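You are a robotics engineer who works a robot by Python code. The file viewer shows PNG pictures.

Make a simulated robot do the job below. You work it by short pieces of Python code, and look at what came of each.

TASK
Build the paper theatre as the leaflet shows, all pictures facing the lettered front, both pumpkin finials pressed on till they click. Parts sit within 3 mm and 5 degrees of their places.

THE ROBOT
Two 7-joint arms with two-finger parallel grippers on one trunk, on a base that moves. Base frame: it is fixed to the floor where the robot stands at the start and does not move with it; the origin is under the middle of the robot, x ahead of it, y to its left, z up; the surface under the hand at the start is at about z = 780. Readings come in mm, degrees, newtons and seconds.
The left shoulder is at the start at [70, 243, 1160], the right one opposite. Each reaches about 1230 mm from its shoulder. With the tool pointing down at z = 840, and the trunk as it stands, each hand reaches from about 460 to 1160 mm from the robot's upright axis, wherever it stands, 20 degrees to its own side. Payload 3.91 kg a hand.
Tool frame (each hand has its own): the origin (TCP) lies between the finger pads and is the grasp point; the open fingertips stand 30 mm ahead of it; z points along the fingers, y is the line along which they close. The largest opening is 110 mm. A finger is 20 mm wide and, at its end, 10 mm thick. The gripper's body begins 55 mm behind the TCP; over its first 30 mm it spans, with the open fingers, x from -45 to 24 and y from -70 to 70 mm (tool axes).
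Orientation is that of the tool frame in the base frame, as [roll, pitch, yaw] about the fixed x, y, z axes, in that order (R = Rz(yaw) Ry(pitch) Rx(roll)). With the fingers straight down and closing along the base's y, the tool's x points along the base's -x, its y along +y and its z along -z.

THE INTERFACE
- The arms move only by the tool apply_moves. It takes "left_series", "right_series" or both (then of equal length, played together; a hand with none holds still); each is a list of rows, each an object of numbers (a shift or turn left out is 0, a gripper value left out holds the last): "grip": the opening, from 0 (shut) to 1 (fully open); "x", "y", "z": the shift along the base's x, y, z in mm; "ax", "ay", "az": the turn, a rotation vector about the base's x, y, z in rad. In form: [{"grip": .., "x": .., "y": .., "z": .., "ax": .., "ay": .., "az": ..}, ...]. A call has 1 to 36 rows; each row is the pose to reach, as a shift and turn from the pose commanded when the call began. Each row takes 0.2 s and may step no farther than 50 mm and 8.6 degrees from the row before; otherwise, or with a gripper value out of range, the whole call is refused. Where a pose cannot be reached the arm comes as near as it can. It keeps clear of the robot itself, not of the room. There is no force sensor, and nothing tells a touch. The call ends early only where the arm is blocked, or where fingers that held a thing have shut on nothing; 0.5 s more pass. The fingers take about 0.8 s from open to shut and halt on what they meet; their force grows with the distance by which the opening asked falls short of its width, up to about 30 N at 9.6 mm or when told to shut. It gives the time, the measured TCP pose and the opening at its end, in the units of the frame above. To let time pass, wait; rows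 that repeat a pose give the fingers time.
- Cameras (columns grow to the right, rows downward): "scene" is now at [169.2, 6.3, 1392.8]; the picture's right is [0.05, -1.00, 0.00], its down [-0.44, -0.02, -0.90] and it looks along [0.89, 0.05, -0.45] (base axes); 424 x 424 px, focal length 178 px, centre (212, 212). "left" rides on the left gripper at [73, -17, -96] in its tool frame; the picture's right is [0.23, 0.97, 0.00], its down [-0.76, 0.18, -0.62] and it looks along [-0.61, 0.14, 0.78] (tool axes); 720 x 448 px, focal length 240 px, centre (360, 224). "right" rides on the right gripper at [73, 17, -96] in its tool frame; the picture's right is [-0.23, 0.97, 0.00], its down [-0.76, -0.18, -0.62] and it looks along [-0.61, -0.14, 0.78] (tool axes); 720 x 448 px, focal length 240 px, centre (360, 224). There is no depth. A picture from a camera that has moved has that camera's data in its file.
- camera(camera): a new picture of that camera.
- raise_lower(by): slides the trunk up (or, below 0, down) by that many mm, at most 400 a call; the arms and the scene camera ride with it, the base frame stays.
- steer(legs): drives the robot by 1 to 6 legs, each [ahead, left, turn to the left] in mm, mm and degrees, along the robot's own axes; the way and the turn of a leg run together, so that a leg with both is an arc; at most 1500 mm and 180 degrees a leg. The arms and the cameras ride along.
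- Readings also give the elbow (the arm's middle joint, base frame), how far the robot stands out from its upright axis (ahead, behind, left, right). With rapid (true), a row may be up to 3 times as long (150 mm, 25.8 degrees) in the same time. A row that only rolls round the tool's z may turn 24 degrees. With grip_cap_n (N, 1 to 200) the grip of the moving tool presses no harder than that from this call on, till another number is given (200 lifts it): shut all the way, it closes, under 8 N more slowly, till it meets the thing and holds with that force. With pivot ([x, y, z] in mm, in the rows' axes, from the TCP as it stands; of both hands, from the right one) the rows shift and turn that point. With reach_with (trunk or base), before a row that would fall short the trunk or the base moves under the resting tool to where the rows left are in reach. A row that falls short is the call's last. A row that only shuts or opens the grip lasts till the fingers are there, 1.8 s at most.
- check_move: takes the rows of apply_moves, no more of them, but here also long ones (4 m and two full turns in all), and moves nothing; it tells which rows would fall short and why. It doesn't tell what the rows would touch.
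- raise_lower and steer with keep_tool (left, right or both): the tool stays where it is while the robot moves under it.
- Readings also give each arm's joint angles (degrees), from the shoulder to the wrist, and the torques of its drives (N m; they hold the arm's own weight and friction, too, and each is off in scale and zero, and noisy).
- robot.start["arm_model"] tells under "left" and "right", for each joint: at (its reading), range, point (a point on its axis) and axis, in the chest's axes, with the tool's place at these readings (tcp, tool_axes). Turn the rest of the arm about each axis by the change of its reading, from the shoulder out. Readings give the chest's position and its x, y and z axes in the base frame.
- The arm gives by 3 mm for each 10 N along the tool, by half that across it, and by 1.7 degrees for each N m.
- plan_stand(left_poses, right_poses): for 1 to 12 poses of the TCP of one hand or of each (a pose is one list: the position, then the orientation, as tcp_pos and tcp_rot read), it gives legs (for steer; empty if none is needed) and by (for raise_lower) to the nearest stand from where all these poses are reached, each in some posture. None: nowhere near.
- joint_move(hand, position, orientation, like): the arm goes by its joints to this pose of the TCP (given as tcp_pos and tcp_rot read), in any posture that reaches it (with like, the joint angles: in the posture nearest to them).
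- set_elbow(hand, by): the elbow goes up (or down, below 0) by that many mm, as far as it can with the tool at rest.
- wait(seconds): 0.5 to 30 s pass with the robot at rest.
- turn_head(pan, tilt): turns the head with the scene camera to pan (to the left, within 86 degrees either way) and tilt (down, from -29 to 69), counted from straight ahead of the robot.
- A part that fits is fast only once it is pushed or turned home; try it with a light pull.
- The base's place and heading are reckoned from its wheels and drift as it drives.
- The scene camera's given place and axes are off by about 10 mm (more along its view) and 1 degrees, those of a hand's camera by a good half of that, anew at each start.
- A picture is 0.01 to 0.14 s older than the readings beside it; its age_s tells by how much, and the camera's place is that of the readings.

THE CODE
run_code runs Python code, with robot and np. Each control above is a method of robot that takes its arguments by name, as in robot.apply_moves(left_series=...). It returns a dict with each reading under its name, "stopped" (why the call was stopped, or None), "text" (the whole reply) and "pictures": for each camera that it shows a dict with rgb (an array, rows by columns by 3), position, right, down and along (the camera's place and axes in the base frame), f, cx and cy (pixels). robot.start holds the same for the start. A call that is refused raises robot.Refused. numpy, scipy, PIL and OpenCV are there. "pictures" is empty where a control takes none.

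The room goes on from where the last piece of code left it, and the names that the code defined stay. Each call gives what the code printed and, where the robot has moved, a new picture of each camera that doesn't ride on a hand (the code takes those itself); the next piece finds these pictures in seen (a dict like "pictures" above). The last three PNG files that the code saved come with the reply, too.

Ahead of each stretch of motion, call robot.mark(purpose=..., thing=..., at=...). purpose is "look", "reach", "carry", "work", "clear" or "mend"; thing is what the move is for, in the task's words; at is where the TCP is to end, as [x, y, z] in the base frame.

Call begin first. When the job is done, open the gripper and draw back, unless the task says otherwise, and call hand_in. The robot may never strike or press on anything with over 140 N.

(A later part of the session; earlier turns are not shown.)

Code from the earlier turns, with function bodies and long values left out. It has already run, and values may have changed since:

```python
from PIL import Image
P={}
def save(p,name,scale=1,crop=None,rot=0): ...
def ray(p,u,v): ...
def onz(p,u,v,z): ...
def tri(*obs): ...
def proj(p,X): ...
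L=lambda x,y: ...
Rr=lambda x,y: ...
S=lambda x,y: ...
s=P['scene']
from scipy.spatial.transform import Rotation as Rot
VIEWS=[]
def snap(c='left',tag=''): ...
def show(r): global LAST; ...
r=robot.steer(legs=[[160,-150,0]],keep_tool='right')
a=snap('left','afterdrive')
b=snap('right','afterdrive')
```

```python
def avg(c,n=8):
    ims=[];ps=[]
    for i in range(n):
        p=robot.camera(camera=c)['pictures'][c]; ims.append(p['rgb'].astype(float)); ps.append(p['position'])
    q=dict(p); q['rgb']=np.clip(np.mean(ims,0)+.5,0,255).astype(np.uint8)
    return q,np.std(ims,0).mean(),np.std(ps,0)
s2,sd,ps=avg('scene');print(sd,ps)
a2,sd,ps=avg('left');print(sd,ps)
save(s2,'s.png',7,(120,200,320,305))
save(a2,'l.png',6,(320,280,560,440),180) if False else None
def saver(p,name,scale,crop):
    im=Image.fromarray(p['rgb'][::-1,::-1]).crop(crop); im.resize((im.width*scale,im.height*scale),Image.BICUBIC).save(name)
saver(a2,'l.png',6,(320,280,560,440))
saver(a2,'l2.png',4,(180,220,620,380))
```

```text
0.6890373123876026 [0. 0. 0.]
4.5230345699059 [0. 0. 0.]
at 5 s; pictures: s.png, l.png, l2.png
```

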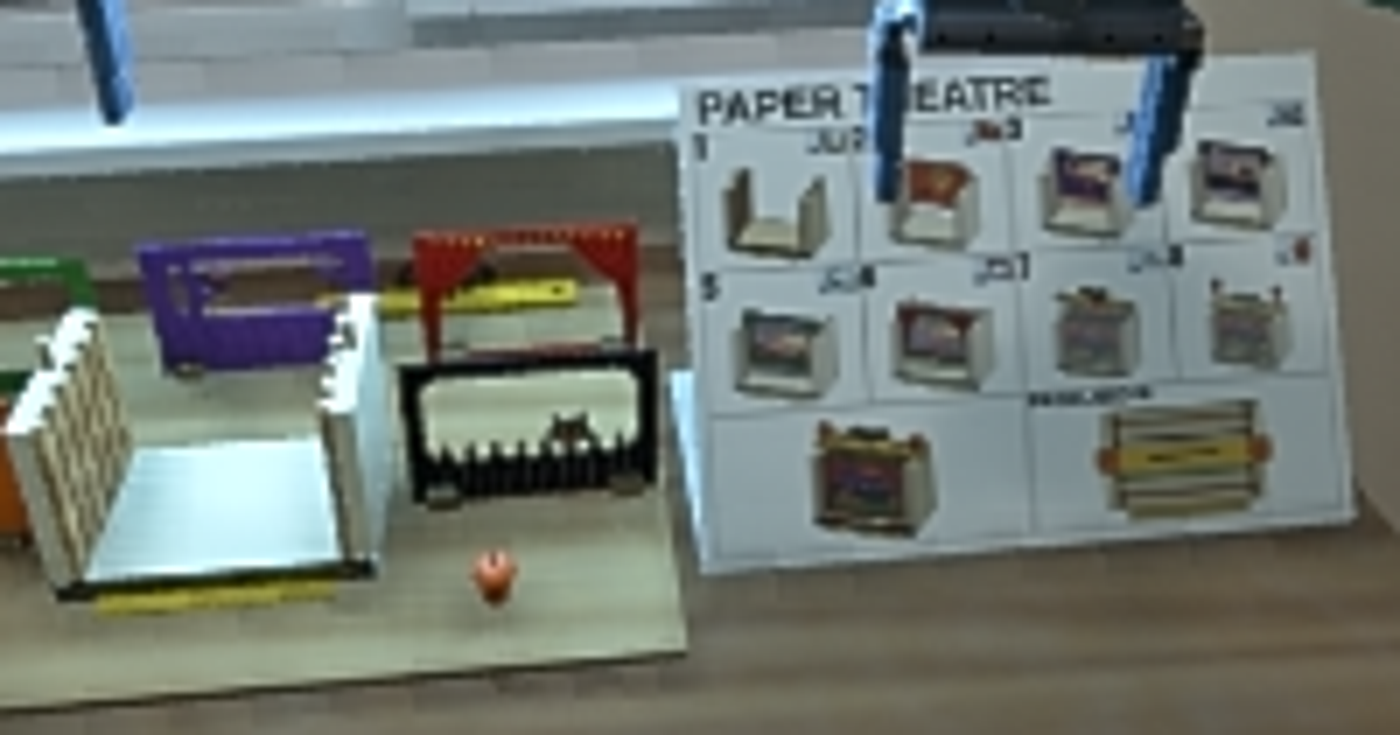

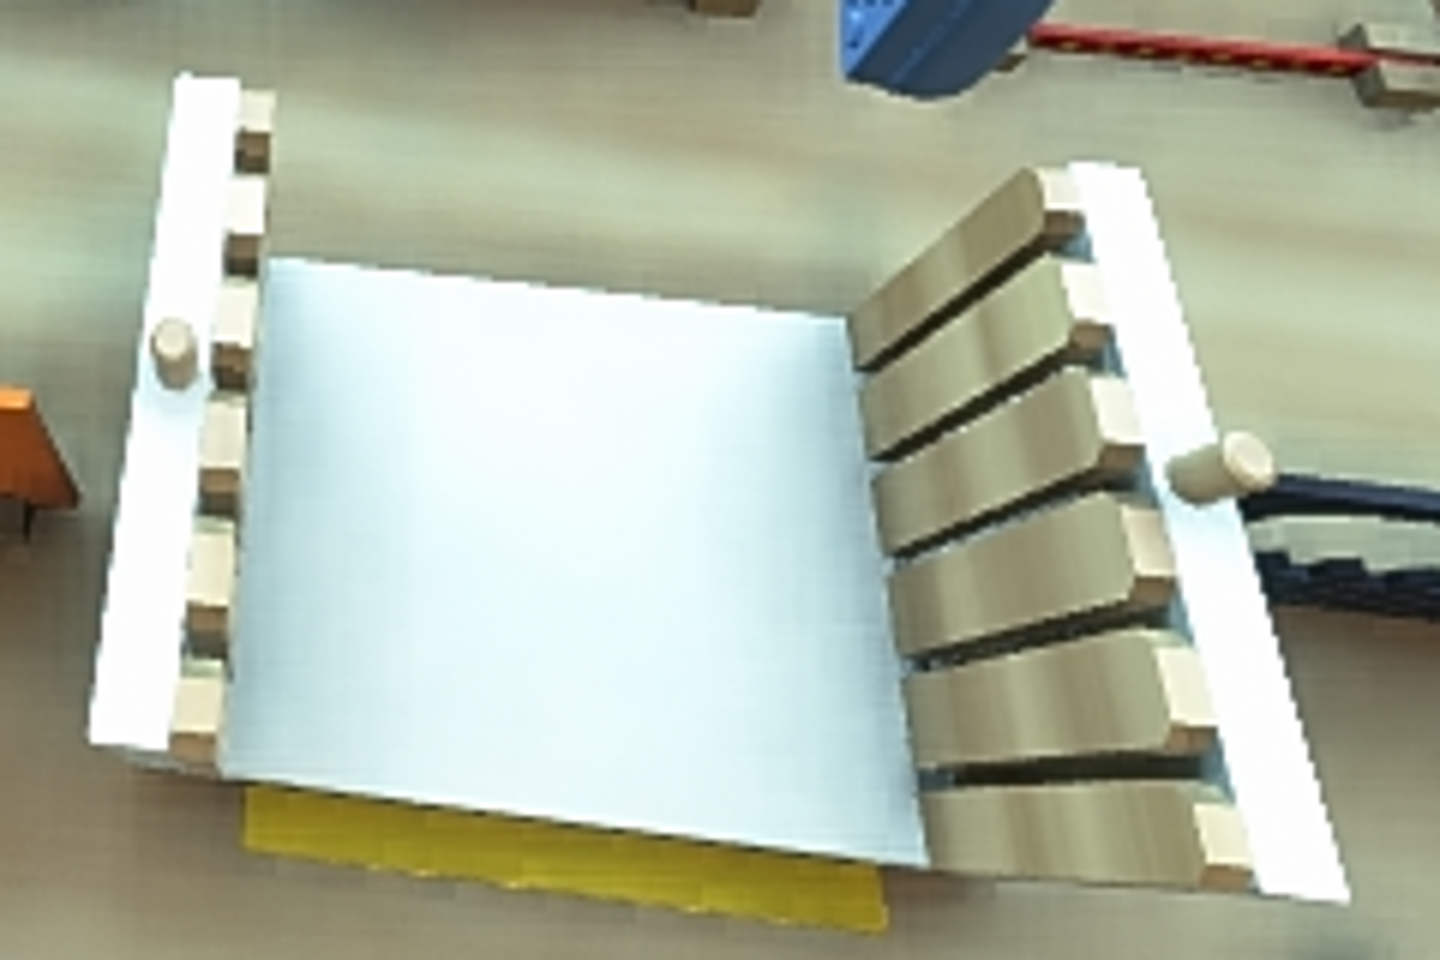

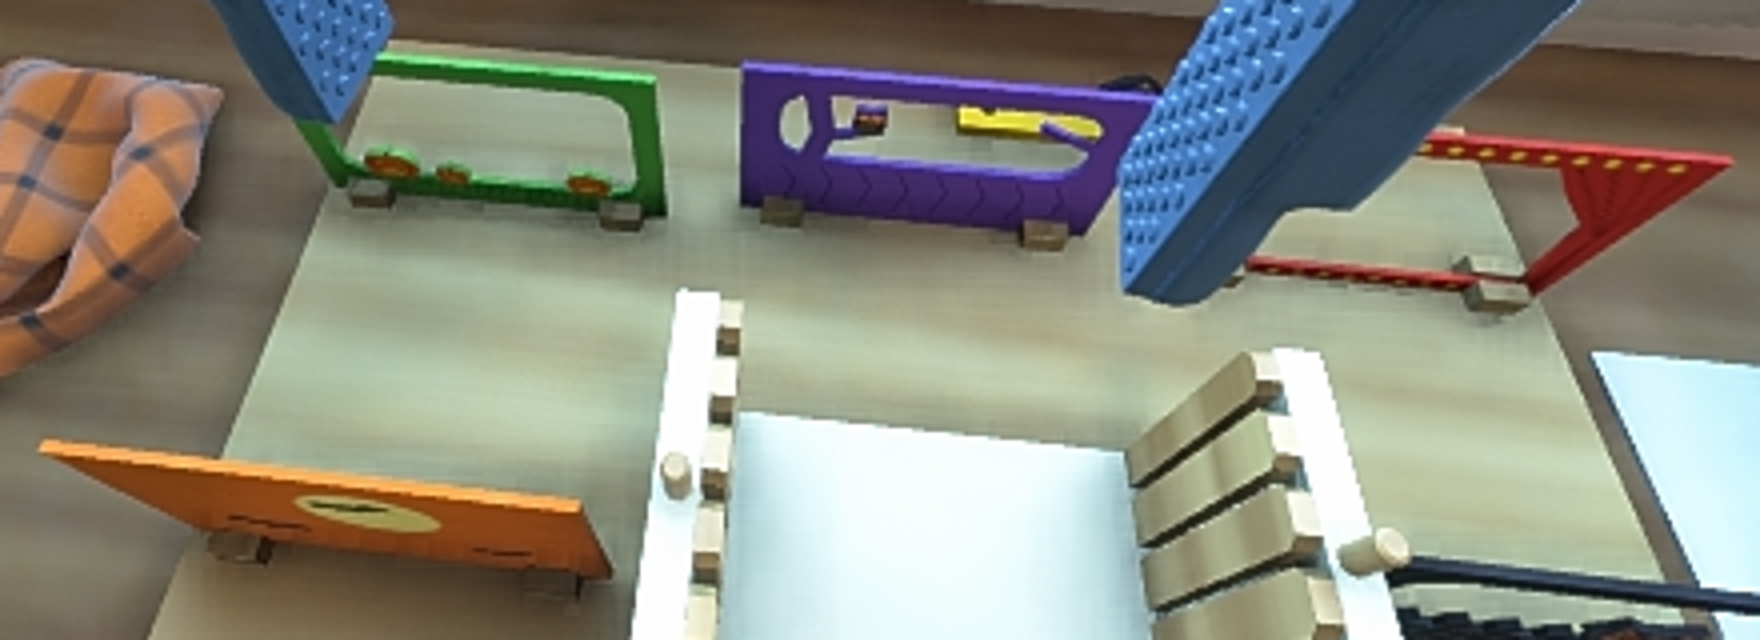

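```python
from scipy.spatial.transform import Slerp
from scipy.ndimage import gaussian_filter1d
def RM(rpy): return Rot.from_euler('xyz',rpy,degrees=True)
CMD={'p':np.array(LAST['left_tcp_pos'],float),'R':RM(LAST['left_tcp_rot']),'g':1.0}
def path_rows(wps,rpy=None,grip=None,vmax=36.,acc=14.,blend=25.,vend=None,rotspan=(0,1),gripspan=(0,1),n=None):
    pts=[CMD['p']]+[np.array(w,float) for w in wps]
    dense=[pts[0]]
    for i in range(1,len(pts)):
        if i<len(pts)-1:
            a,b,c=pts[i-1],pts[i],pts[i+1]
            bl=blend[i-1] if hasattr(blend,'__len__') else blend
            r=min(bl,np.linalg.norm(b-a)/2,np.linalg.norm(c-b)/2)
            p0=b+(a-b)/np.linalg.norm(a-b)*r;p2=b+(c-b)/np.linalg.norm(c-b)*r
            for t in np.linspace(0,1,15): dense.append((1-t)**2*p0+2*t*(1-t)*b+t*t*p2)
        else: dense.append(pts[i])
    dense=np.array(dense);sl=np.r_[0,np.cumsum(np.linalg.norm(np.diff(dense,axis=0),axis=1))];Lg=sl[-1]
    R1=CMD['R'] if rpy is None else (rpy if isinstance(rpy,Rot) else RM(rpy))
    rv=(R1*CMD['R'].inv()).as_rotvec();ang=np.degrees(np.linalg.norm(rv))
    for N in range(n or 1,37):
        k=np.arange(N); v=np.minimum(np.minimum((k+.7)*acc,(N-k-.5)*acc),vmax)
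        if v.sum()>=Lg and v.max()/v.sum()*ang/(rotspan[1]-rotspan[0])<8.2: break
    f=np.cumsum(v)/v.sum();rows=[]
    for t in f:
        p=np.array([np.interp(t*Lg,sl,dense[:,j]) for j in range(3)])-CMD['p']
        tr=np.clip((t-rotspan[0])/(rotspan[1]-rotspan[0]),0,1)
        row=dict(x=p[0],y=p[1],z=p[2],ax=rv[0]*tr,ay=rv[1]*tr,az=rv[2]*tr)
        if grip is not None and t>=gripspan[0]: row['grip']=grip
        rows.append({k:float(x) for k,x in row.items()})
    return rows,pts[-1],R1
LOG=[]
def go(wps,rpy=None,grip=None,cap=None,check=False,**kw):
    rows,p1,R1=path_rows(wps,rpy,grip,**kw)
    if check: print(len(rows),robot.check_move(left_series=rows)['text']);return
    r=robot.apply_moves(left_series=rows,**({'grip_cap_n':cap} if cap else {}))
    CMD['p']=p1;CMD['R']=R1
    if grip is not None: CMD['g']=grip
    show(r);print('rows',len(rows),'cmd',p1,'err',np.array(r['left_tcp_pos'])-p1)
    LOG.append((p1.copy(),R1,dict(LAST)))
    if r['stopped']: print('!!!!',r['text'])
    return r
def snap(c='left',tag='',n=4):
    p,_,_=avg(c,n); p['cam']=c;p['tag']=tag;p['last']=dict(LAST);p['cmd']=(CMD['p'].copy(),CMD['R'])
    VIEWS.append(p)
    Rt=RM(LAST[c+'_tcp_rot']); print(tag,'cam in tool',Rt.inv().apply(p['position']-LAST[c+'_tcp_pos']))
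    return p
A=lambda x,y:(a,720-(180+x/4),448-(220+y/4))
o1=onz(*A(42,443),901);o2=onz(*A(580,505),901);print(o1,o2,(o1+o2)/2,np.degrees(np.arctan2(*(o1-o2)[1::-1])))
c=(o1+o2)/2
go([[c[0],c[1],1030]],[180,0,98],check=True)
go([[c[0],c[1],915],[c[0],c[1],1085],[940,140,1085]],[180,0,98],check=True)
go([[1137,40,1030],[1137,40,825]],[180,0,98],check=True)
go([[1070,-20,1085]],[180,0,98],check=True)
```

```text
[856.5 428.1 901. ] [876.9 263.8 901. ] [866.7 346.  901. ] 97.09060098021507
13 every row is in reach
19 every row is in reach
17 every row is in reach
13 every row is in reach
at 5 s; pictures: scene
```

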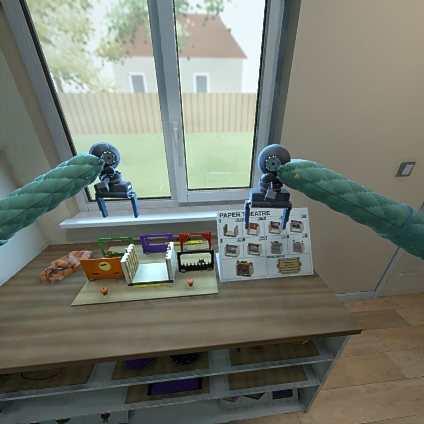

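```python
robot.mark(purpose='reach',thing='orange moon picture',at=[867,345,915])
r=go([[867,345,1025]],[180,0,97.5],grip=0.27)
v1=snap('left','above orange')
save(v1,'l.png',2)
```

```text
{'stopped': None, 'clock': 8.8, 'left_tcp_pos': [866.4, 344.1, 1026.2], 'left_tcp_rot': [-179.9, 0.0, 97.7], 'left_grip_width': 30.1, 'left_joint angles': [76.6, 71.2, -66.5, 107.4, 88.8, -101.3, -47.0], 'left_joint torques': [30.86, 8.51, 15.46, -1.59, 0.07, -0.62, 0.12], 'left_elbow': [435.7, 594.6, 1125.9], 'chest position': [169.9, -147.7, 1158.7]}
rows 13 cmd [ 867.  345. 1025.] err [-0.6 -0.9  1.2]
above orange cam in tool [ 73.9 -17.2 -97.1]
at 9 s; pictures: scene, l.png
```

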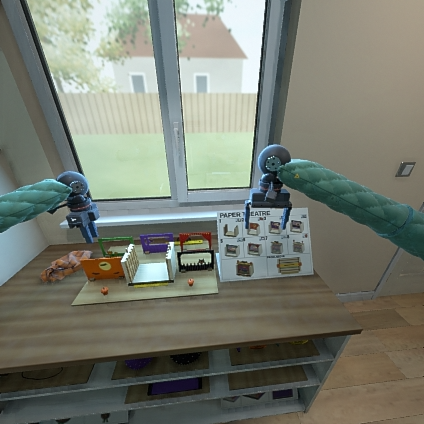

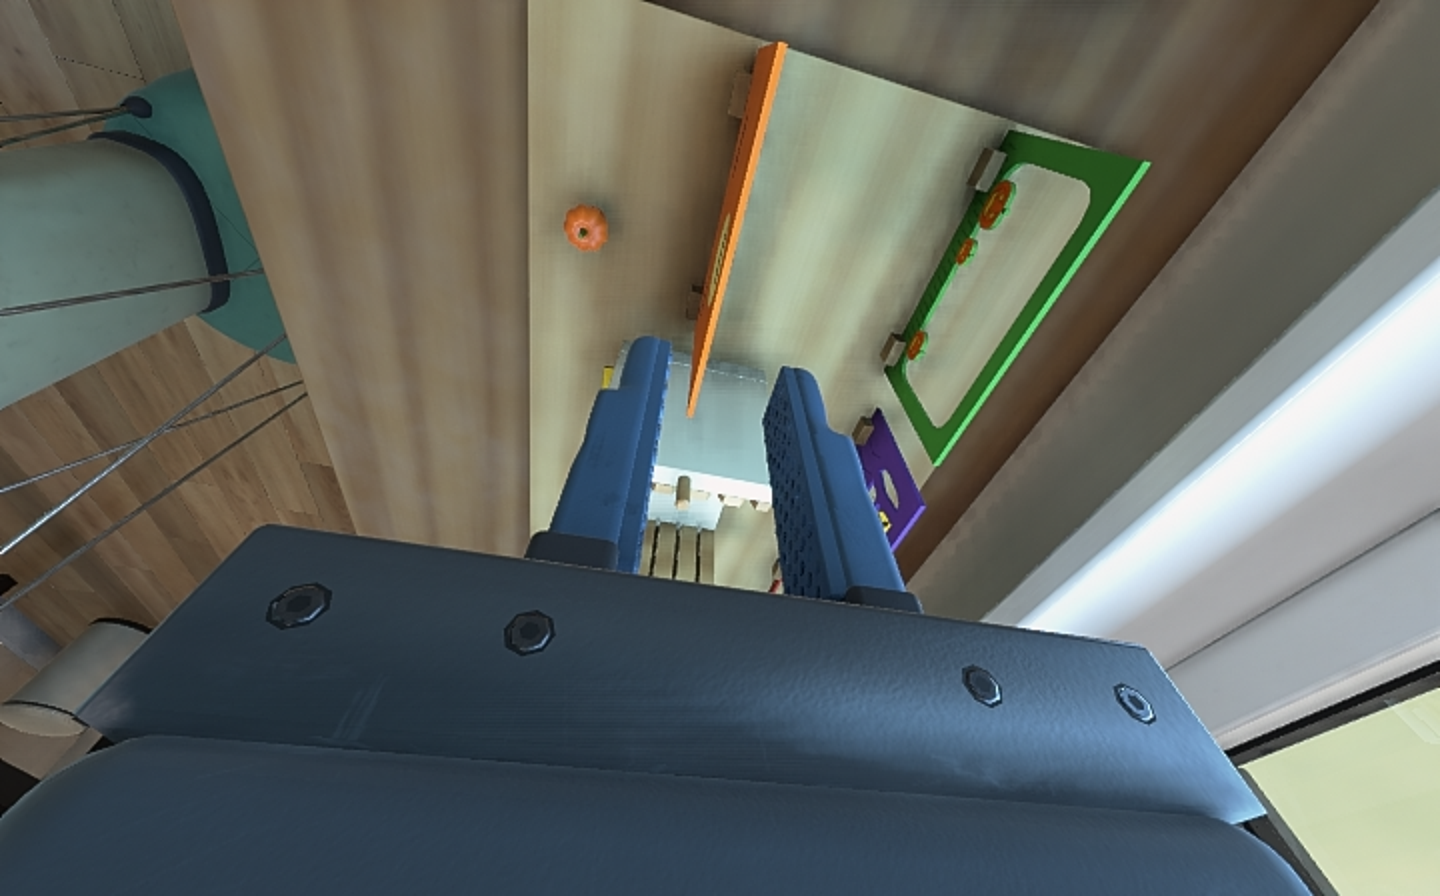

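```python
B=lambda x,y:(a,720-(320+x/6),448-(280+y/6))
def uw(X,c=(0,0),yaw=7.5):
    X=np.array(X,float);t=np.radians(yaw);d=X[...,:2]-np.array(c)
    return np.stack([d@[np.cos(t),np.sin(t)],d@[-np.sin(t),np.cos(t)],X[...,2]],-1)
for n,xy,z in [('Lbo',(178,73),916),('Lbi',(241,79),916),('Lfo',(89,740),916),('Lfi',(167,749),916),('Rbi',(1068,161),916),('Rbo',(1139,167),916),('Rfi',(1259,893),916),('Rfo',(1351,904),916),('pL',(172,340),936),('pR',(1248,462),936),('fbl',(266,256),796),('fbr',(846,318),796),('ffl',(222,775),796),('ffr',(928,866),796)]:
    X=onz(*B(*xy),z);print(n,X,uw(X,(900,138)))
np.set_printoptions(precision=3)
for p,rd in [(P['left'],robot.start),(a,a['last']),(v1,v1['last'])]:
    Rt=RM(rd['left_tcp_rot']);print(Rt.inv().apply([p['right'],p['down'],p['along']]).ravel())
np.set_printoptions(precision=2)
from PIL import ImageDraw
def zoom(p,name,crop,scale,segs=None,pts=None,grid=10,gain=1):
    rgb=p['rgb'] if gain==1 else (255*(p['rgb']/255.)**(1/gain)).astype(np.uint8)
    im=Image.fromarray(rgb).crop(crop);im=im.resize((im.width*scale,im.height*scale),Image.BICUBIC);d=ImageDraw.Draw(im)
    T=lambda q:((q[0]-crop[0])*scale,(q[1]-crop[1])*scale)
    if grid:
        for x in range((crop[0]//grid+1)*grid,crop[2],grid): X=T((x,0))[0];d.line([X,0,X,8],fill='cyan');d.text((X+2,8),str(x),fill='cyan')
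        for y in range((crop[1]//grid+1)*grid,crop[3],grid): Y=T((0,y))[1];d.line([0,Y,8,Y],fill='cyan');d.text((9,Y-5),str(y),fill='cyan')
    for sg in segs or []: d.line([T(sg[0]),T(sg[1])],fill=sg[2] if len(sg)>2 else 'red')
    for q in (pts if pts is not None else []):
        X,Y=T(q);d.ellipse([X-1,Y-1,X+1,Y+1],fill=q[2] if len(q)>2 else 'magenta')
    im.save(name)
zoom(v1,'z1.png',(280,140,480,300),7)
zoom(a2,'z2.png',(200,140,520,300),5)
```

```text
Lbo [941.3 250.2 916. ] [ 55.6 105.8 916. ]
Lbi [943.1 236.8 916. ] [ 55.6  92.3 916. ]
Lfo [828.  235.8 916. ] [-58.6 106.4 916. ]
Lfi [829.7 223.1 916. ] [-58.5  93.5 916. ]
Rbi [964.2  68.  916. ] [ 54.5 -77.8 916. ]
Rbo [966.2  54.  916. ] [ 54.7 -91.9 916. ]
Rfi [850.7  53.  916. ] [-60.  -77.8 916. ]
Rfo [852.5  39.4 916. ] [-60.  -91.5 916. ]
pL [885.6 236.1 936. ] [ -1.5  99.2 936. ]
pR [907.9  54.3 936. ] [ -3. -84. 936.]
fbl [943.1 229.5 796. ] [ 54.7  85.1 796. ]
fbr [962.6  73.6 796. ] [ 53.7 -72.1 796. ]
ffl [829.8 214.9 796. ] [-59.6  85.4 796. ]
ffr [849.4  59.3 796. ] [-60.5 -71.5 796. ]
[ 0.23   0.973 -0.    -0.762  0.18  -0.623 -0.606  0.143  0.783]
[ 0.23   0.973  0.001 -0.763  0.181 -0.621 -0.604  0.142  0.784]
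[ 0.227  0.974  0.001 -0.763  0.179 -0.622 -0.605  0.14   0.783]
at 9 s; pictures: z1.png, z2.png
```

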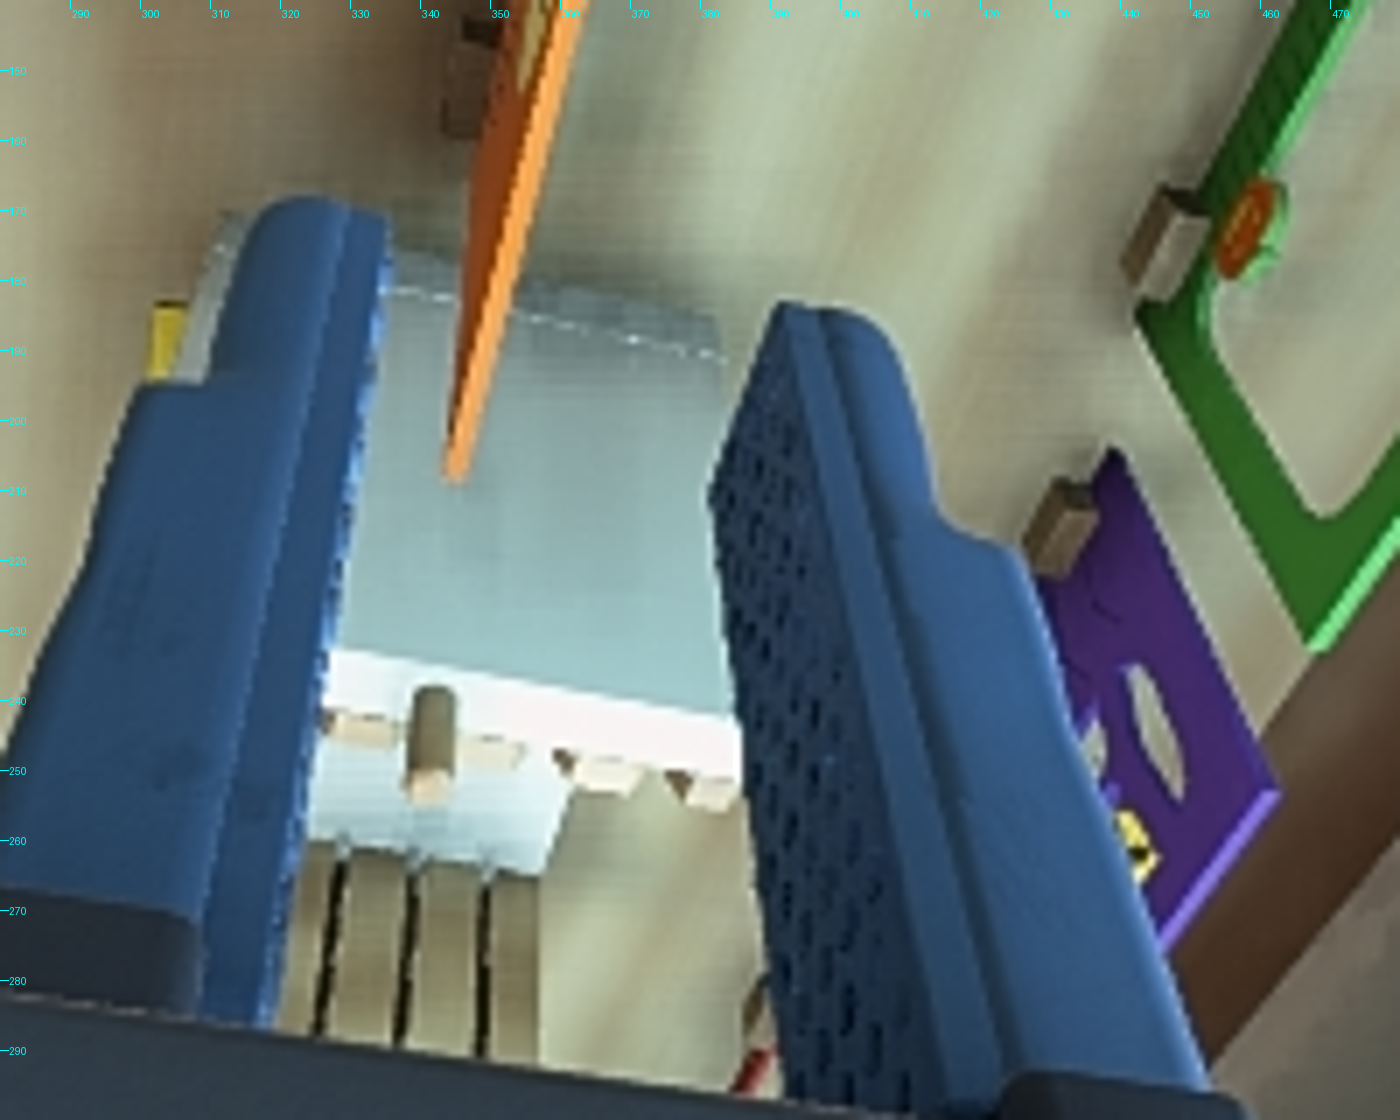

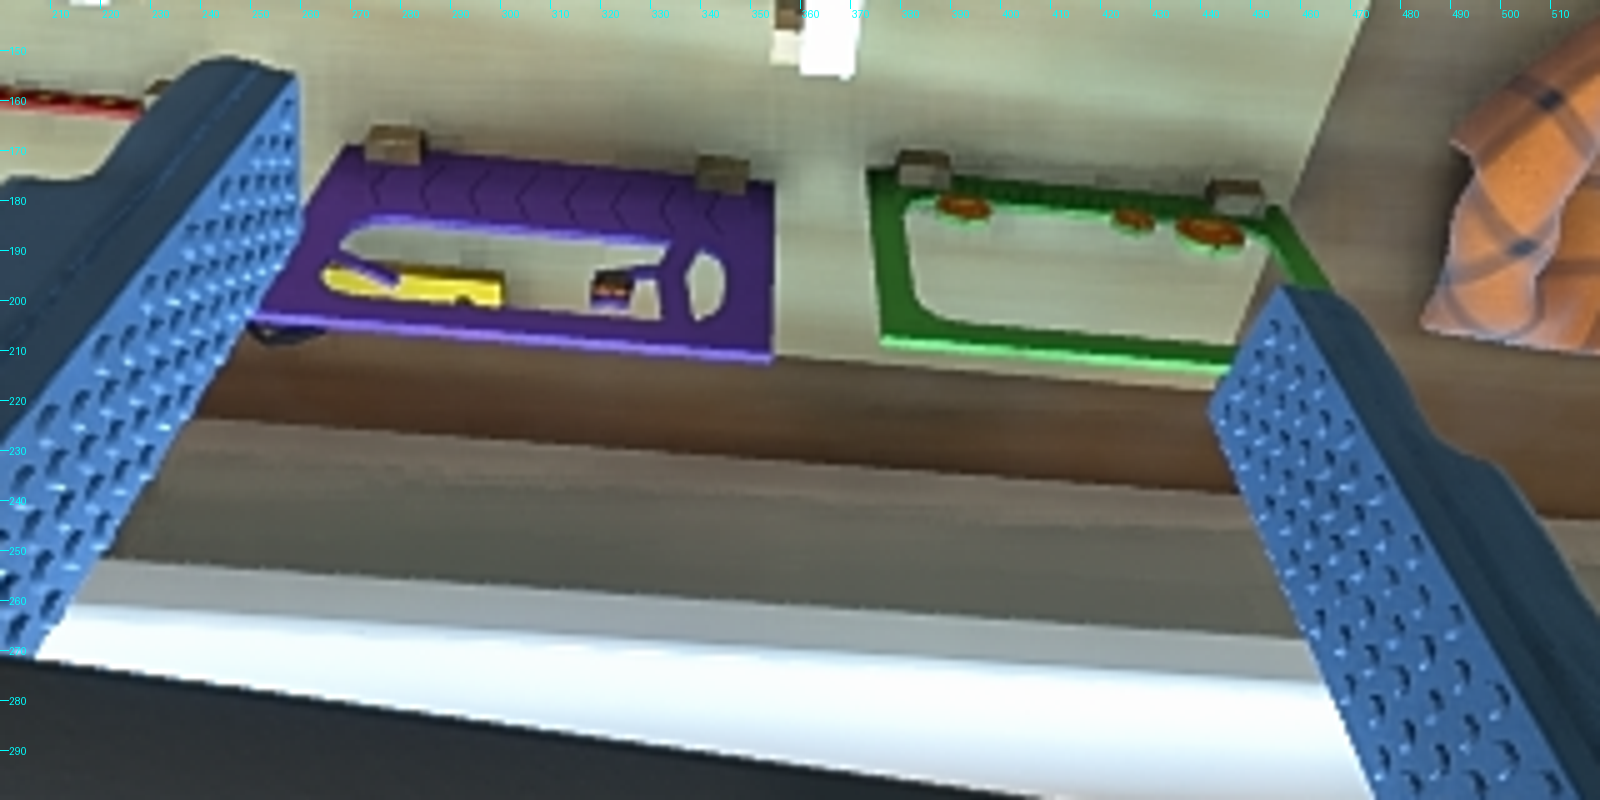

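```python
src=r'''
from scipy.optimize import least_squares
from scipy.ndimage import map_coordinates
_al=np.array([-0.605,0.1418,0.7833]);_al/=np.linalg.norm(_al);_ri=np.array([_al[1],-_al[0],0]);_ri/=np.linalg.norm(_ri)
MNT={'left':(np.array([73.,-17,-96]),np.stack([_ri,np.cross(_al,_ri),_al],1))}
_al=_al*[1,-1,1];_ri=np.array([_al[1],-_al[0],0]);_ri/=np.linalg.norm(_ri)
MNT['right']=(np.array([73.,17,-96]),np.stack([_ri,np.cross(_al,_ri),_al],1))
def rv(d): return Rot.from_rotvec(np.radians(d)).as_matrix()
def Rz(d):
    c,s_=np.cos(np.radians(d)),np.sin(np.radians(d));return np.array([[c,-s_,0],[s_,c,0],[0,0,1.]])
def given_tool(v):
    if 'gt' not in v:
        Rc=Rot.from_matrix(np.stack([v['right'],v['down'],v['along']],1)).as_matrix();mp,mR=MNT[v['cam']]
        Rt=Rc@mR.T;v['gt']=(v['position']-Rt@mp,Rt)
    return v['gt']
def tool_pose(v,q):
    t,R=given_tool(v);e=q.get('v%d'%v['id'],np.zeros(6))
    t=t+e[:3];R=rv(e[3:])@R
    if v.get('pre'):
        d=q['drift'];Rd=rv(d[3:]);c=np.array([900,100,900.]);t=Rd@(t-c)+c+d[:3];R=Rd@R
    return t,R
def cam_pose(v,q):
    t,R=tool_pose(v,q);mp,mR=MNT[v['cam']];m=q['m'+v['cam']]
    return t+R@(mp+m[:3]),R@rv(m[3:])@mR
def cv(v,q=None):
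    q=q or Q;c,R=cam_pose(v,q);p=dict(v);p.update(position=c,right=R[:,0],down=R[:,1],along=R[:,2],f=240*(1+q['f'+v['cam']][0]/100));return p
SG=np.array([[i,j,k] for i in(0,1) for j in(0,1) for k in(0,1)])
ED=[(i,j) for i in range(8) for j in range(i+1,8) if np.abs(SG[i]-SG[j]).sum()==1]
def obj_frame(key,v,q):
    e=q[key]
    if key.endswith('hand'):
        t,R=tool_pose(v,q);F=R@np.array([[0,1,0],[1,0,0],[0,0,-1.]])
        return t+F@e[:3],F@Rz(e[5])@rv([e[3],e[4],0])
    return e[:3],Rz(e[5])@rv([e[3],e[4],0])
def boxes(v,q):
    out=[]
    def add(n,o,R,lo,hi,mode): out.append((n,o,R,np.minimum(lo,hi),np.maximum(lo,hi),mode))
    o,R=obj_frame('stage',v,q);D,Wi,Wo,Wr,pit,sw,H=q['sdim'];zm=q['mat'][2]
    add('floor',o,R,[-D/2,-Wo/2,zm-o[2]],[D/2,Wo/2,-H],'floor')
    for s_ in(1,-1):
        add('wall',o,R,[-D/2,s_*Wi/2,-H],[D/2,s_*Wo/2,0],'wall')
        for k in range(6):
            lo=-D/2 if k==0 else (k-3)*pit+sw/2;hi=D/2 if k==5 else (k-2)*pit-sw/2
            add('rib',o,R,[lo,s_*Wr/2,-H],[hi,s_*Wi/2,0],'rib%d'%s_)
    o,R=obj_frame('mat',v,q);a_,b_=q['mdim'];add('mat',o,R,[-a_/2,-b_/2,-.5],[a_/2,b_/2,0],'mat')
    CW,CH,CT=q['cdim']
    for n,st in v['state'].items():
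        if n in CARDS:
            o,R=obj_frame(n+'_'+st,v,q)
            add(n,o,R,[-CT/2,-CW/2,-CH],[CT/2,CW/2,0],'card')
            if st=='stand':
                for s_ in(1,-1): add('foot',o,R,[-15,s_*44,-CH-2],[15,s_*75,-CH+16],'none')
        elif n in EXTRA: EXTRA[n](add,n,st,v,q)
    t,R=tool_pose(v,q);g=v['g']/2+q['fing'][1];fw=q['fing'][0]/2
    for s_ in(1,-1):
        add('finger',t,R,[-fw,s_*g,-50],[fw,s_*(g+11),30+q['fing'][2]],'fing%d'%s_ if v['g']>20 else 'none')
        add('fo',t,R,[-11,s_*(g+2),-50],[11,s_*(g+18),12],'none')
    add('body',t,R,[-45,-72,-120],[25,72,-54],'none')
    for s_ in(1,-1): add('sl',t,R,[-14,s_*(g+1),-60],[15,s_*(g+21),-40],'none')
    return out
def corners(bx):
    return np.array([o+(lo+SG*(hi-lo))@R.T for n,o,R,lo,hi,m in bx])
def use_edge(m,i,j):
    a_,b_=SG[i],SG[j];ax=int(np.argmax(b_-a_))
    if m=='none':return False
    if m=='mat':return ax!=2 and a_[2]==1
    if m=='floor':return ax==1 and a_[2]==1
    if m=='wall':return ax==2 or a_[2]==1
    if m.startswith('rib'):
        inner=0 if m=='rib1' else 1
        return a_[1]==inner and(ax==2 or(ax==0 and a_[2]==0))
    if m.startswith('fing'):
        inner=0 if m=='fing1' else 1
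        return a_[1]==inner and(ax==2 or(ax==0 and a_[2]==1))
    return True
def occluded(c,X,bx,skip=None,grow=0):
    oc=np.zeros(len(X),bool)
    for k,(n,o,R,lo,hi,m) in enumerate(bx):
        if skip is not None and skip(k,n):continue
        cc=(c-o)@R;d=(X-c)@R;d=np.where(np.abs(d)<1e-9,1e-9,d)
        t1=(lo+.03-grow-cc)/d;t2=(hi-.03+grow-cc)/d
        tn=np.minimum(t1,t2).max(1);tf=np.maximum(t1,t2).min(1)
        oc|=(tn<tf)&(tn<1)&(tf>0)
    return oc
def samples(v,q,step=3.):
    p=cv(v,q);bx=boxes(v,q);C=corners(bx);S_=[];c=p['position']
    for k,b in enumerate(bx):
        if b[0] in v.get('ignore',()):continue
        cl=(c-b[1])@b[2]
        for i,j in ED:
            if not use_edge(b[5],i,j):continue
            ax=int(np.argmax(SG[j]-SG[i]))
            vis=[(cl[m]>b[4][m]) if SG[i][m] else (cl[m]<b[3][m]) for m in range(3) if m!=ax]
            if not any(vis):continue
            if b[5]=='card' and all(vis):continue
            if b[5]=='mat' and all(vis) and False:continue
            A_,B_=C[k,i],C[k,j]
            if min((A_-c)@p['along'],(B_-c)@p['along'])<10:continue
            pa,pb=proj(p,A_),proj(p,B_);ln=np.linalg.norm(pb-pa)
            if ln<3:continue
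            n=min(int(ln/step),60) or 1;t=(np.arange(n)+.5)/n
            if ln>8:t=t[(t*ln>1.5)&((1-t)*ln>1.5)]
            else:t=np.array([.5])
            if b[5].startswith('rib') and ax==2:t=t[t<.9]
            tg=(pb-pa)/ln
            for tt in t:S_.append((k,i,j,tt,-tg[1],tg[0]))
    S_=np.array(S_);k,i,j=S_[:,:3].astype(int).T
    X=C[k,i]*(1-S_[:,3:4])+C[k,j]*S_[:,3:4];uv=proj(p,X)
    ok=~occluded(c,X,bx)&(uv[:,0]>3)&(uv[:,0]<717)&(uv[:,1]>3)&(uv[:,1]<445)
    nm=np.array([bx[x][0] for x in k])
    ok&=(nm=='finger')|~occluded(c,X,bx,skip=lambda k,n:n not in('finger','fo','body','sl'),grow=1.2)
    return S_[ok],uv[ok],nm[ok]
def measure(v,q,rng=3.,thr=9):
    S_,uv,nm=samples(v,q);n=S_[:,4:6];tg=np.stack([n[:,1],-n[:,0]],1)
    off=np.arange(-rng-1,rng+1.01,.25);im=v['rgb'].astype(float)
    prof=0
    for tt in(-1,0,1):
        P_=uv[:,None]+n[:,None]*off[None,:,None]+tg[:,None]*tt
        prof=prof+np.stack([map_coordinates(im[...,c],[P_[...,1]-.5,P_[...,0]-.5],order=1,mode='nearest') for c in range(3)],-1)/3
    g=np.linalg.norm(gaussian_filter1d(prof,1.6,axis=1,order=1),axis=2)*4
    pk=np.zeros_like(g,bool);pk[:,3:-3]=(g[:,3:-3]>=g[:,2:-4])&(g[:,3:-3]>g[:,4:-2])
    sc=np.where(pk,np.sqrt(g)*np.exp(-.5*(off/(rng*.7))**2),0);b=sc.argmax(1).clip(1,len(off)-2);r=np.arange(len(b))
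    den=g[r,b-1]-2*g[r,b]+g[r,b+1];d=off[b]+.25*.5*(g[r,b-1]-g[r,b+1])/np.where(np.abs(den)<1e-6,-1e-6,den)
    ok=(sc[r,b]>0)&(g[r,b]>thr)
    S_=S_[ok];key=S_[:,0]*100+S_[:,1]*10+S_[:,2];_,inv,cnt=np.unique(key,return_inverse=True,return_counts=True)
    w=1/np.sqrt(.3**2+cnt[inv]*.22**2);w=w*np.where(nm[ok]=='mat',.5,1)*np.where(nm[ok]=='finger',.35,1)
    return S_,(uv+n*d[:,None])[ok],w,nm[ok]
def vres(v,q,M):
    S_,tar,w,nm=M;C=corners(boxes(v,q));k,i,j=S_[:,:3].astype(int).T
    X=C[k,i]*(1-S_[:,3:4])+C[k,j]*S_[:,3:4]
    return ((proj(cv(v,q),X)-tar)*S_[:,4:6]).sum(1)
def vkeys(v):
    return ['m'+v['cam'],'f'+v['cam'],'v%d'%v['id'],'stage','sdim','mat','mdim','cdim','fing','bdim']+(['drift'] if v.get('pre') else [])+[n+'_'+s_ for n,s_ in v['state'].items()]
def fit(views,free=None,rngs=(3,2,1.5),its=3,verbose=True):
    global COV
    keys=[k for k in Q if any(k in vkeys(v) for v in views) and(free is None or k in free)]
    idx={};n=0
    for k in keys: idx[k]=n;n+=len(Q[k])
    for rng in rngs:
        Ms=[measure(v,Q,rng) for v in views];Js=[]
        for v,M in zip(views,Ms):
            r0=vres(v,Q,M);J=np.zeros((len(r0),n))
            for k in keys:
                if k not in vkeys(v):continue
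                if k.split('_')[0] in CARDS and k.split('_')[0] not in M[3]:continue
                for a_ in range(len(Q[k])):
                    q=dict(Q);q[k]=Q[k].copy();q[k][a_]+=.01;J[:,idx[k]+a_]=(vres(v,q,M)-r0)/.01
            Js.append(J)
        for it in range(its):
            x=np.concatenate([Q[k]-PR[k][0] for k in keys]);sg=np.concatenate([PR[k][1] for k in keys])
            H=np.diag(1/sg**2);g=x/sg**2
            for v,M,J in zip(views,Ms,Js):
                r=vres(v,Q,M);w=M[2]**2/(1+(r/(rng*.35))**2);H=H+J.T@(J*w[:,None]);g=g+J.T@(w*r)
            dx=-np.linalg.solve(H,g)
            for k in keys:Q[k]=Q[k]+dx[idx[k]:idx[k]+len(Q[k])]
    sd=np.sqrt(np.diag(np.linalg.inv(H)));COV={k:sd[idx[k]:idx[k]+len(Q[k])] for k in keys}
    if verbose:
        print('med res',[(v['id'],len(M[0]),round(float(np.median(np.abs(vres(v,Q,M)))),2)) for v,M in zip(views,Ms)])
        for k in keys:
            if verbose is True or k in verbose: print(k,Q[k],'+-',COV[k])
def setp(k,val,sig): Q[k]=np.array(val,float);PR[k]=(np.array(val,float),np.array(sig,float)*np.ones(len(val)))
def reg(v,g=None,**kw):
    v['id']=len(REG);REG.append(v);v['state']=dict(STATE);v['g']=v['last'][v['cam']+'_grip_width'] if g is None else g;v.update(kw)
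    setp('v%d'%v['id'],np.zeros(6),[.6,.6,.6,.12,.12,.12]);return v
def overlay(v,name,crop=(0,0,720,320),scale=2,gain=1):
    S_,uv,nm=samples(v,Q,step=2.5 if scale<4 else 2);zoom(v,name,crop,scale,pts=[(u[0],u[1],'magenta') for u in uv],grid=20,gain=gain)
'''
exec(src)
Q={};PR={};REG=[];EXTRA={}
CARDS=['orange','purple','black','green','red']
STATE={n:'stand' for n in CARDS}
for c_ in('left','right'): setp('m'+c_,np.zeros(6),[5,5,5,.7,.7,.7]);setp('f'+c_,[0],[.01])
setp('drift',[-2,5,0,0,0,-.4],[5,5,.7,.1,.1,.6])
setp('stage',[896.8,145,916,0,0,7.2],[10,10,10,.02,.02,3]);setp('sdim',[114,170.5,197.5,157,20,4.5,120],[3,3,3,3,1,1,5])
setp('mat',[975,160,783,0,0,7.3],[20,20,5,.02,.02,3]);setp('mdim',[400,570],[30,30]);setp('cdim',[165.5,118,3.5],[3,4,1]);setp('fing',[20,0,0],[.5,.5,.5])
for n,xy in dict(orange=(866.7,346),green=(1019,366),purple=(1055,167),red=(1064,-15),black=(932,-49)).items(): setp(n+'_stand',[*xy,901,0,0,7.2],[15,15,8,.05,1.5,4])
L0=dict(P['left'],cam='left',last=robot.start);R0=dict(P['right'],cam='right',last=robot.start)
a['rgb']=a2['rgb']
reg(L0,pre=True);reg(a);reg(v1);reg(b)
print('mat pts',[uw(onz(*o,783),(896.8,145),7.2) for o in [L(37,726),L(1080,160),Rr(1311,928),A(1480,165),A(700,67),A(222,455),(v1,264,100),(v1,450,49)]])
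print('tops',[onz(*o,901) for o in [A(1732,158),A(742,62),A(655,78),(a,720-1375/2,448-754/2),(b,720-166/2,448-652/2),(b,720-443/2,448-563/2),(b,720-223/2,448-473/2)]])
overlay(L0,'o0.png',(0,0,500,300),3);overlay(a,'o1.png',(0,0,560,300),3);overlay(v1,'o2.png',(240,0,600,320),4)
```

```text
mat pts [array([-124.2 ,  283.88,  783.  ]), array([ 243.47, -289.08,  783.  ]), array([-115.19, -283.29,  783.  ]), array([ 217.43, -284.77,  783.  ]), array([237.53, 114.63, 783.  ]), array([ 20.8 , 290.02, 783.  ]), array([-128.04,  180.92,  783.  ]), array([ 79.58, 285.79, 783.  ])]
tops [array([1083.12, -112.9 ,  901.  ]), array([1043.31,  251.25,  901.  ]), array([1028.13,  282.73,  901.  ]), array([ 936.99, -131.71,  901.  ]), array([918.36,  24.25, 901.  ]), array([ 940.9 , -130.28,  901.  ]), array([1057.81,   43.13,  901.  ])]
at 9 s; pictures: o0.png, o1.png, o2.png
```

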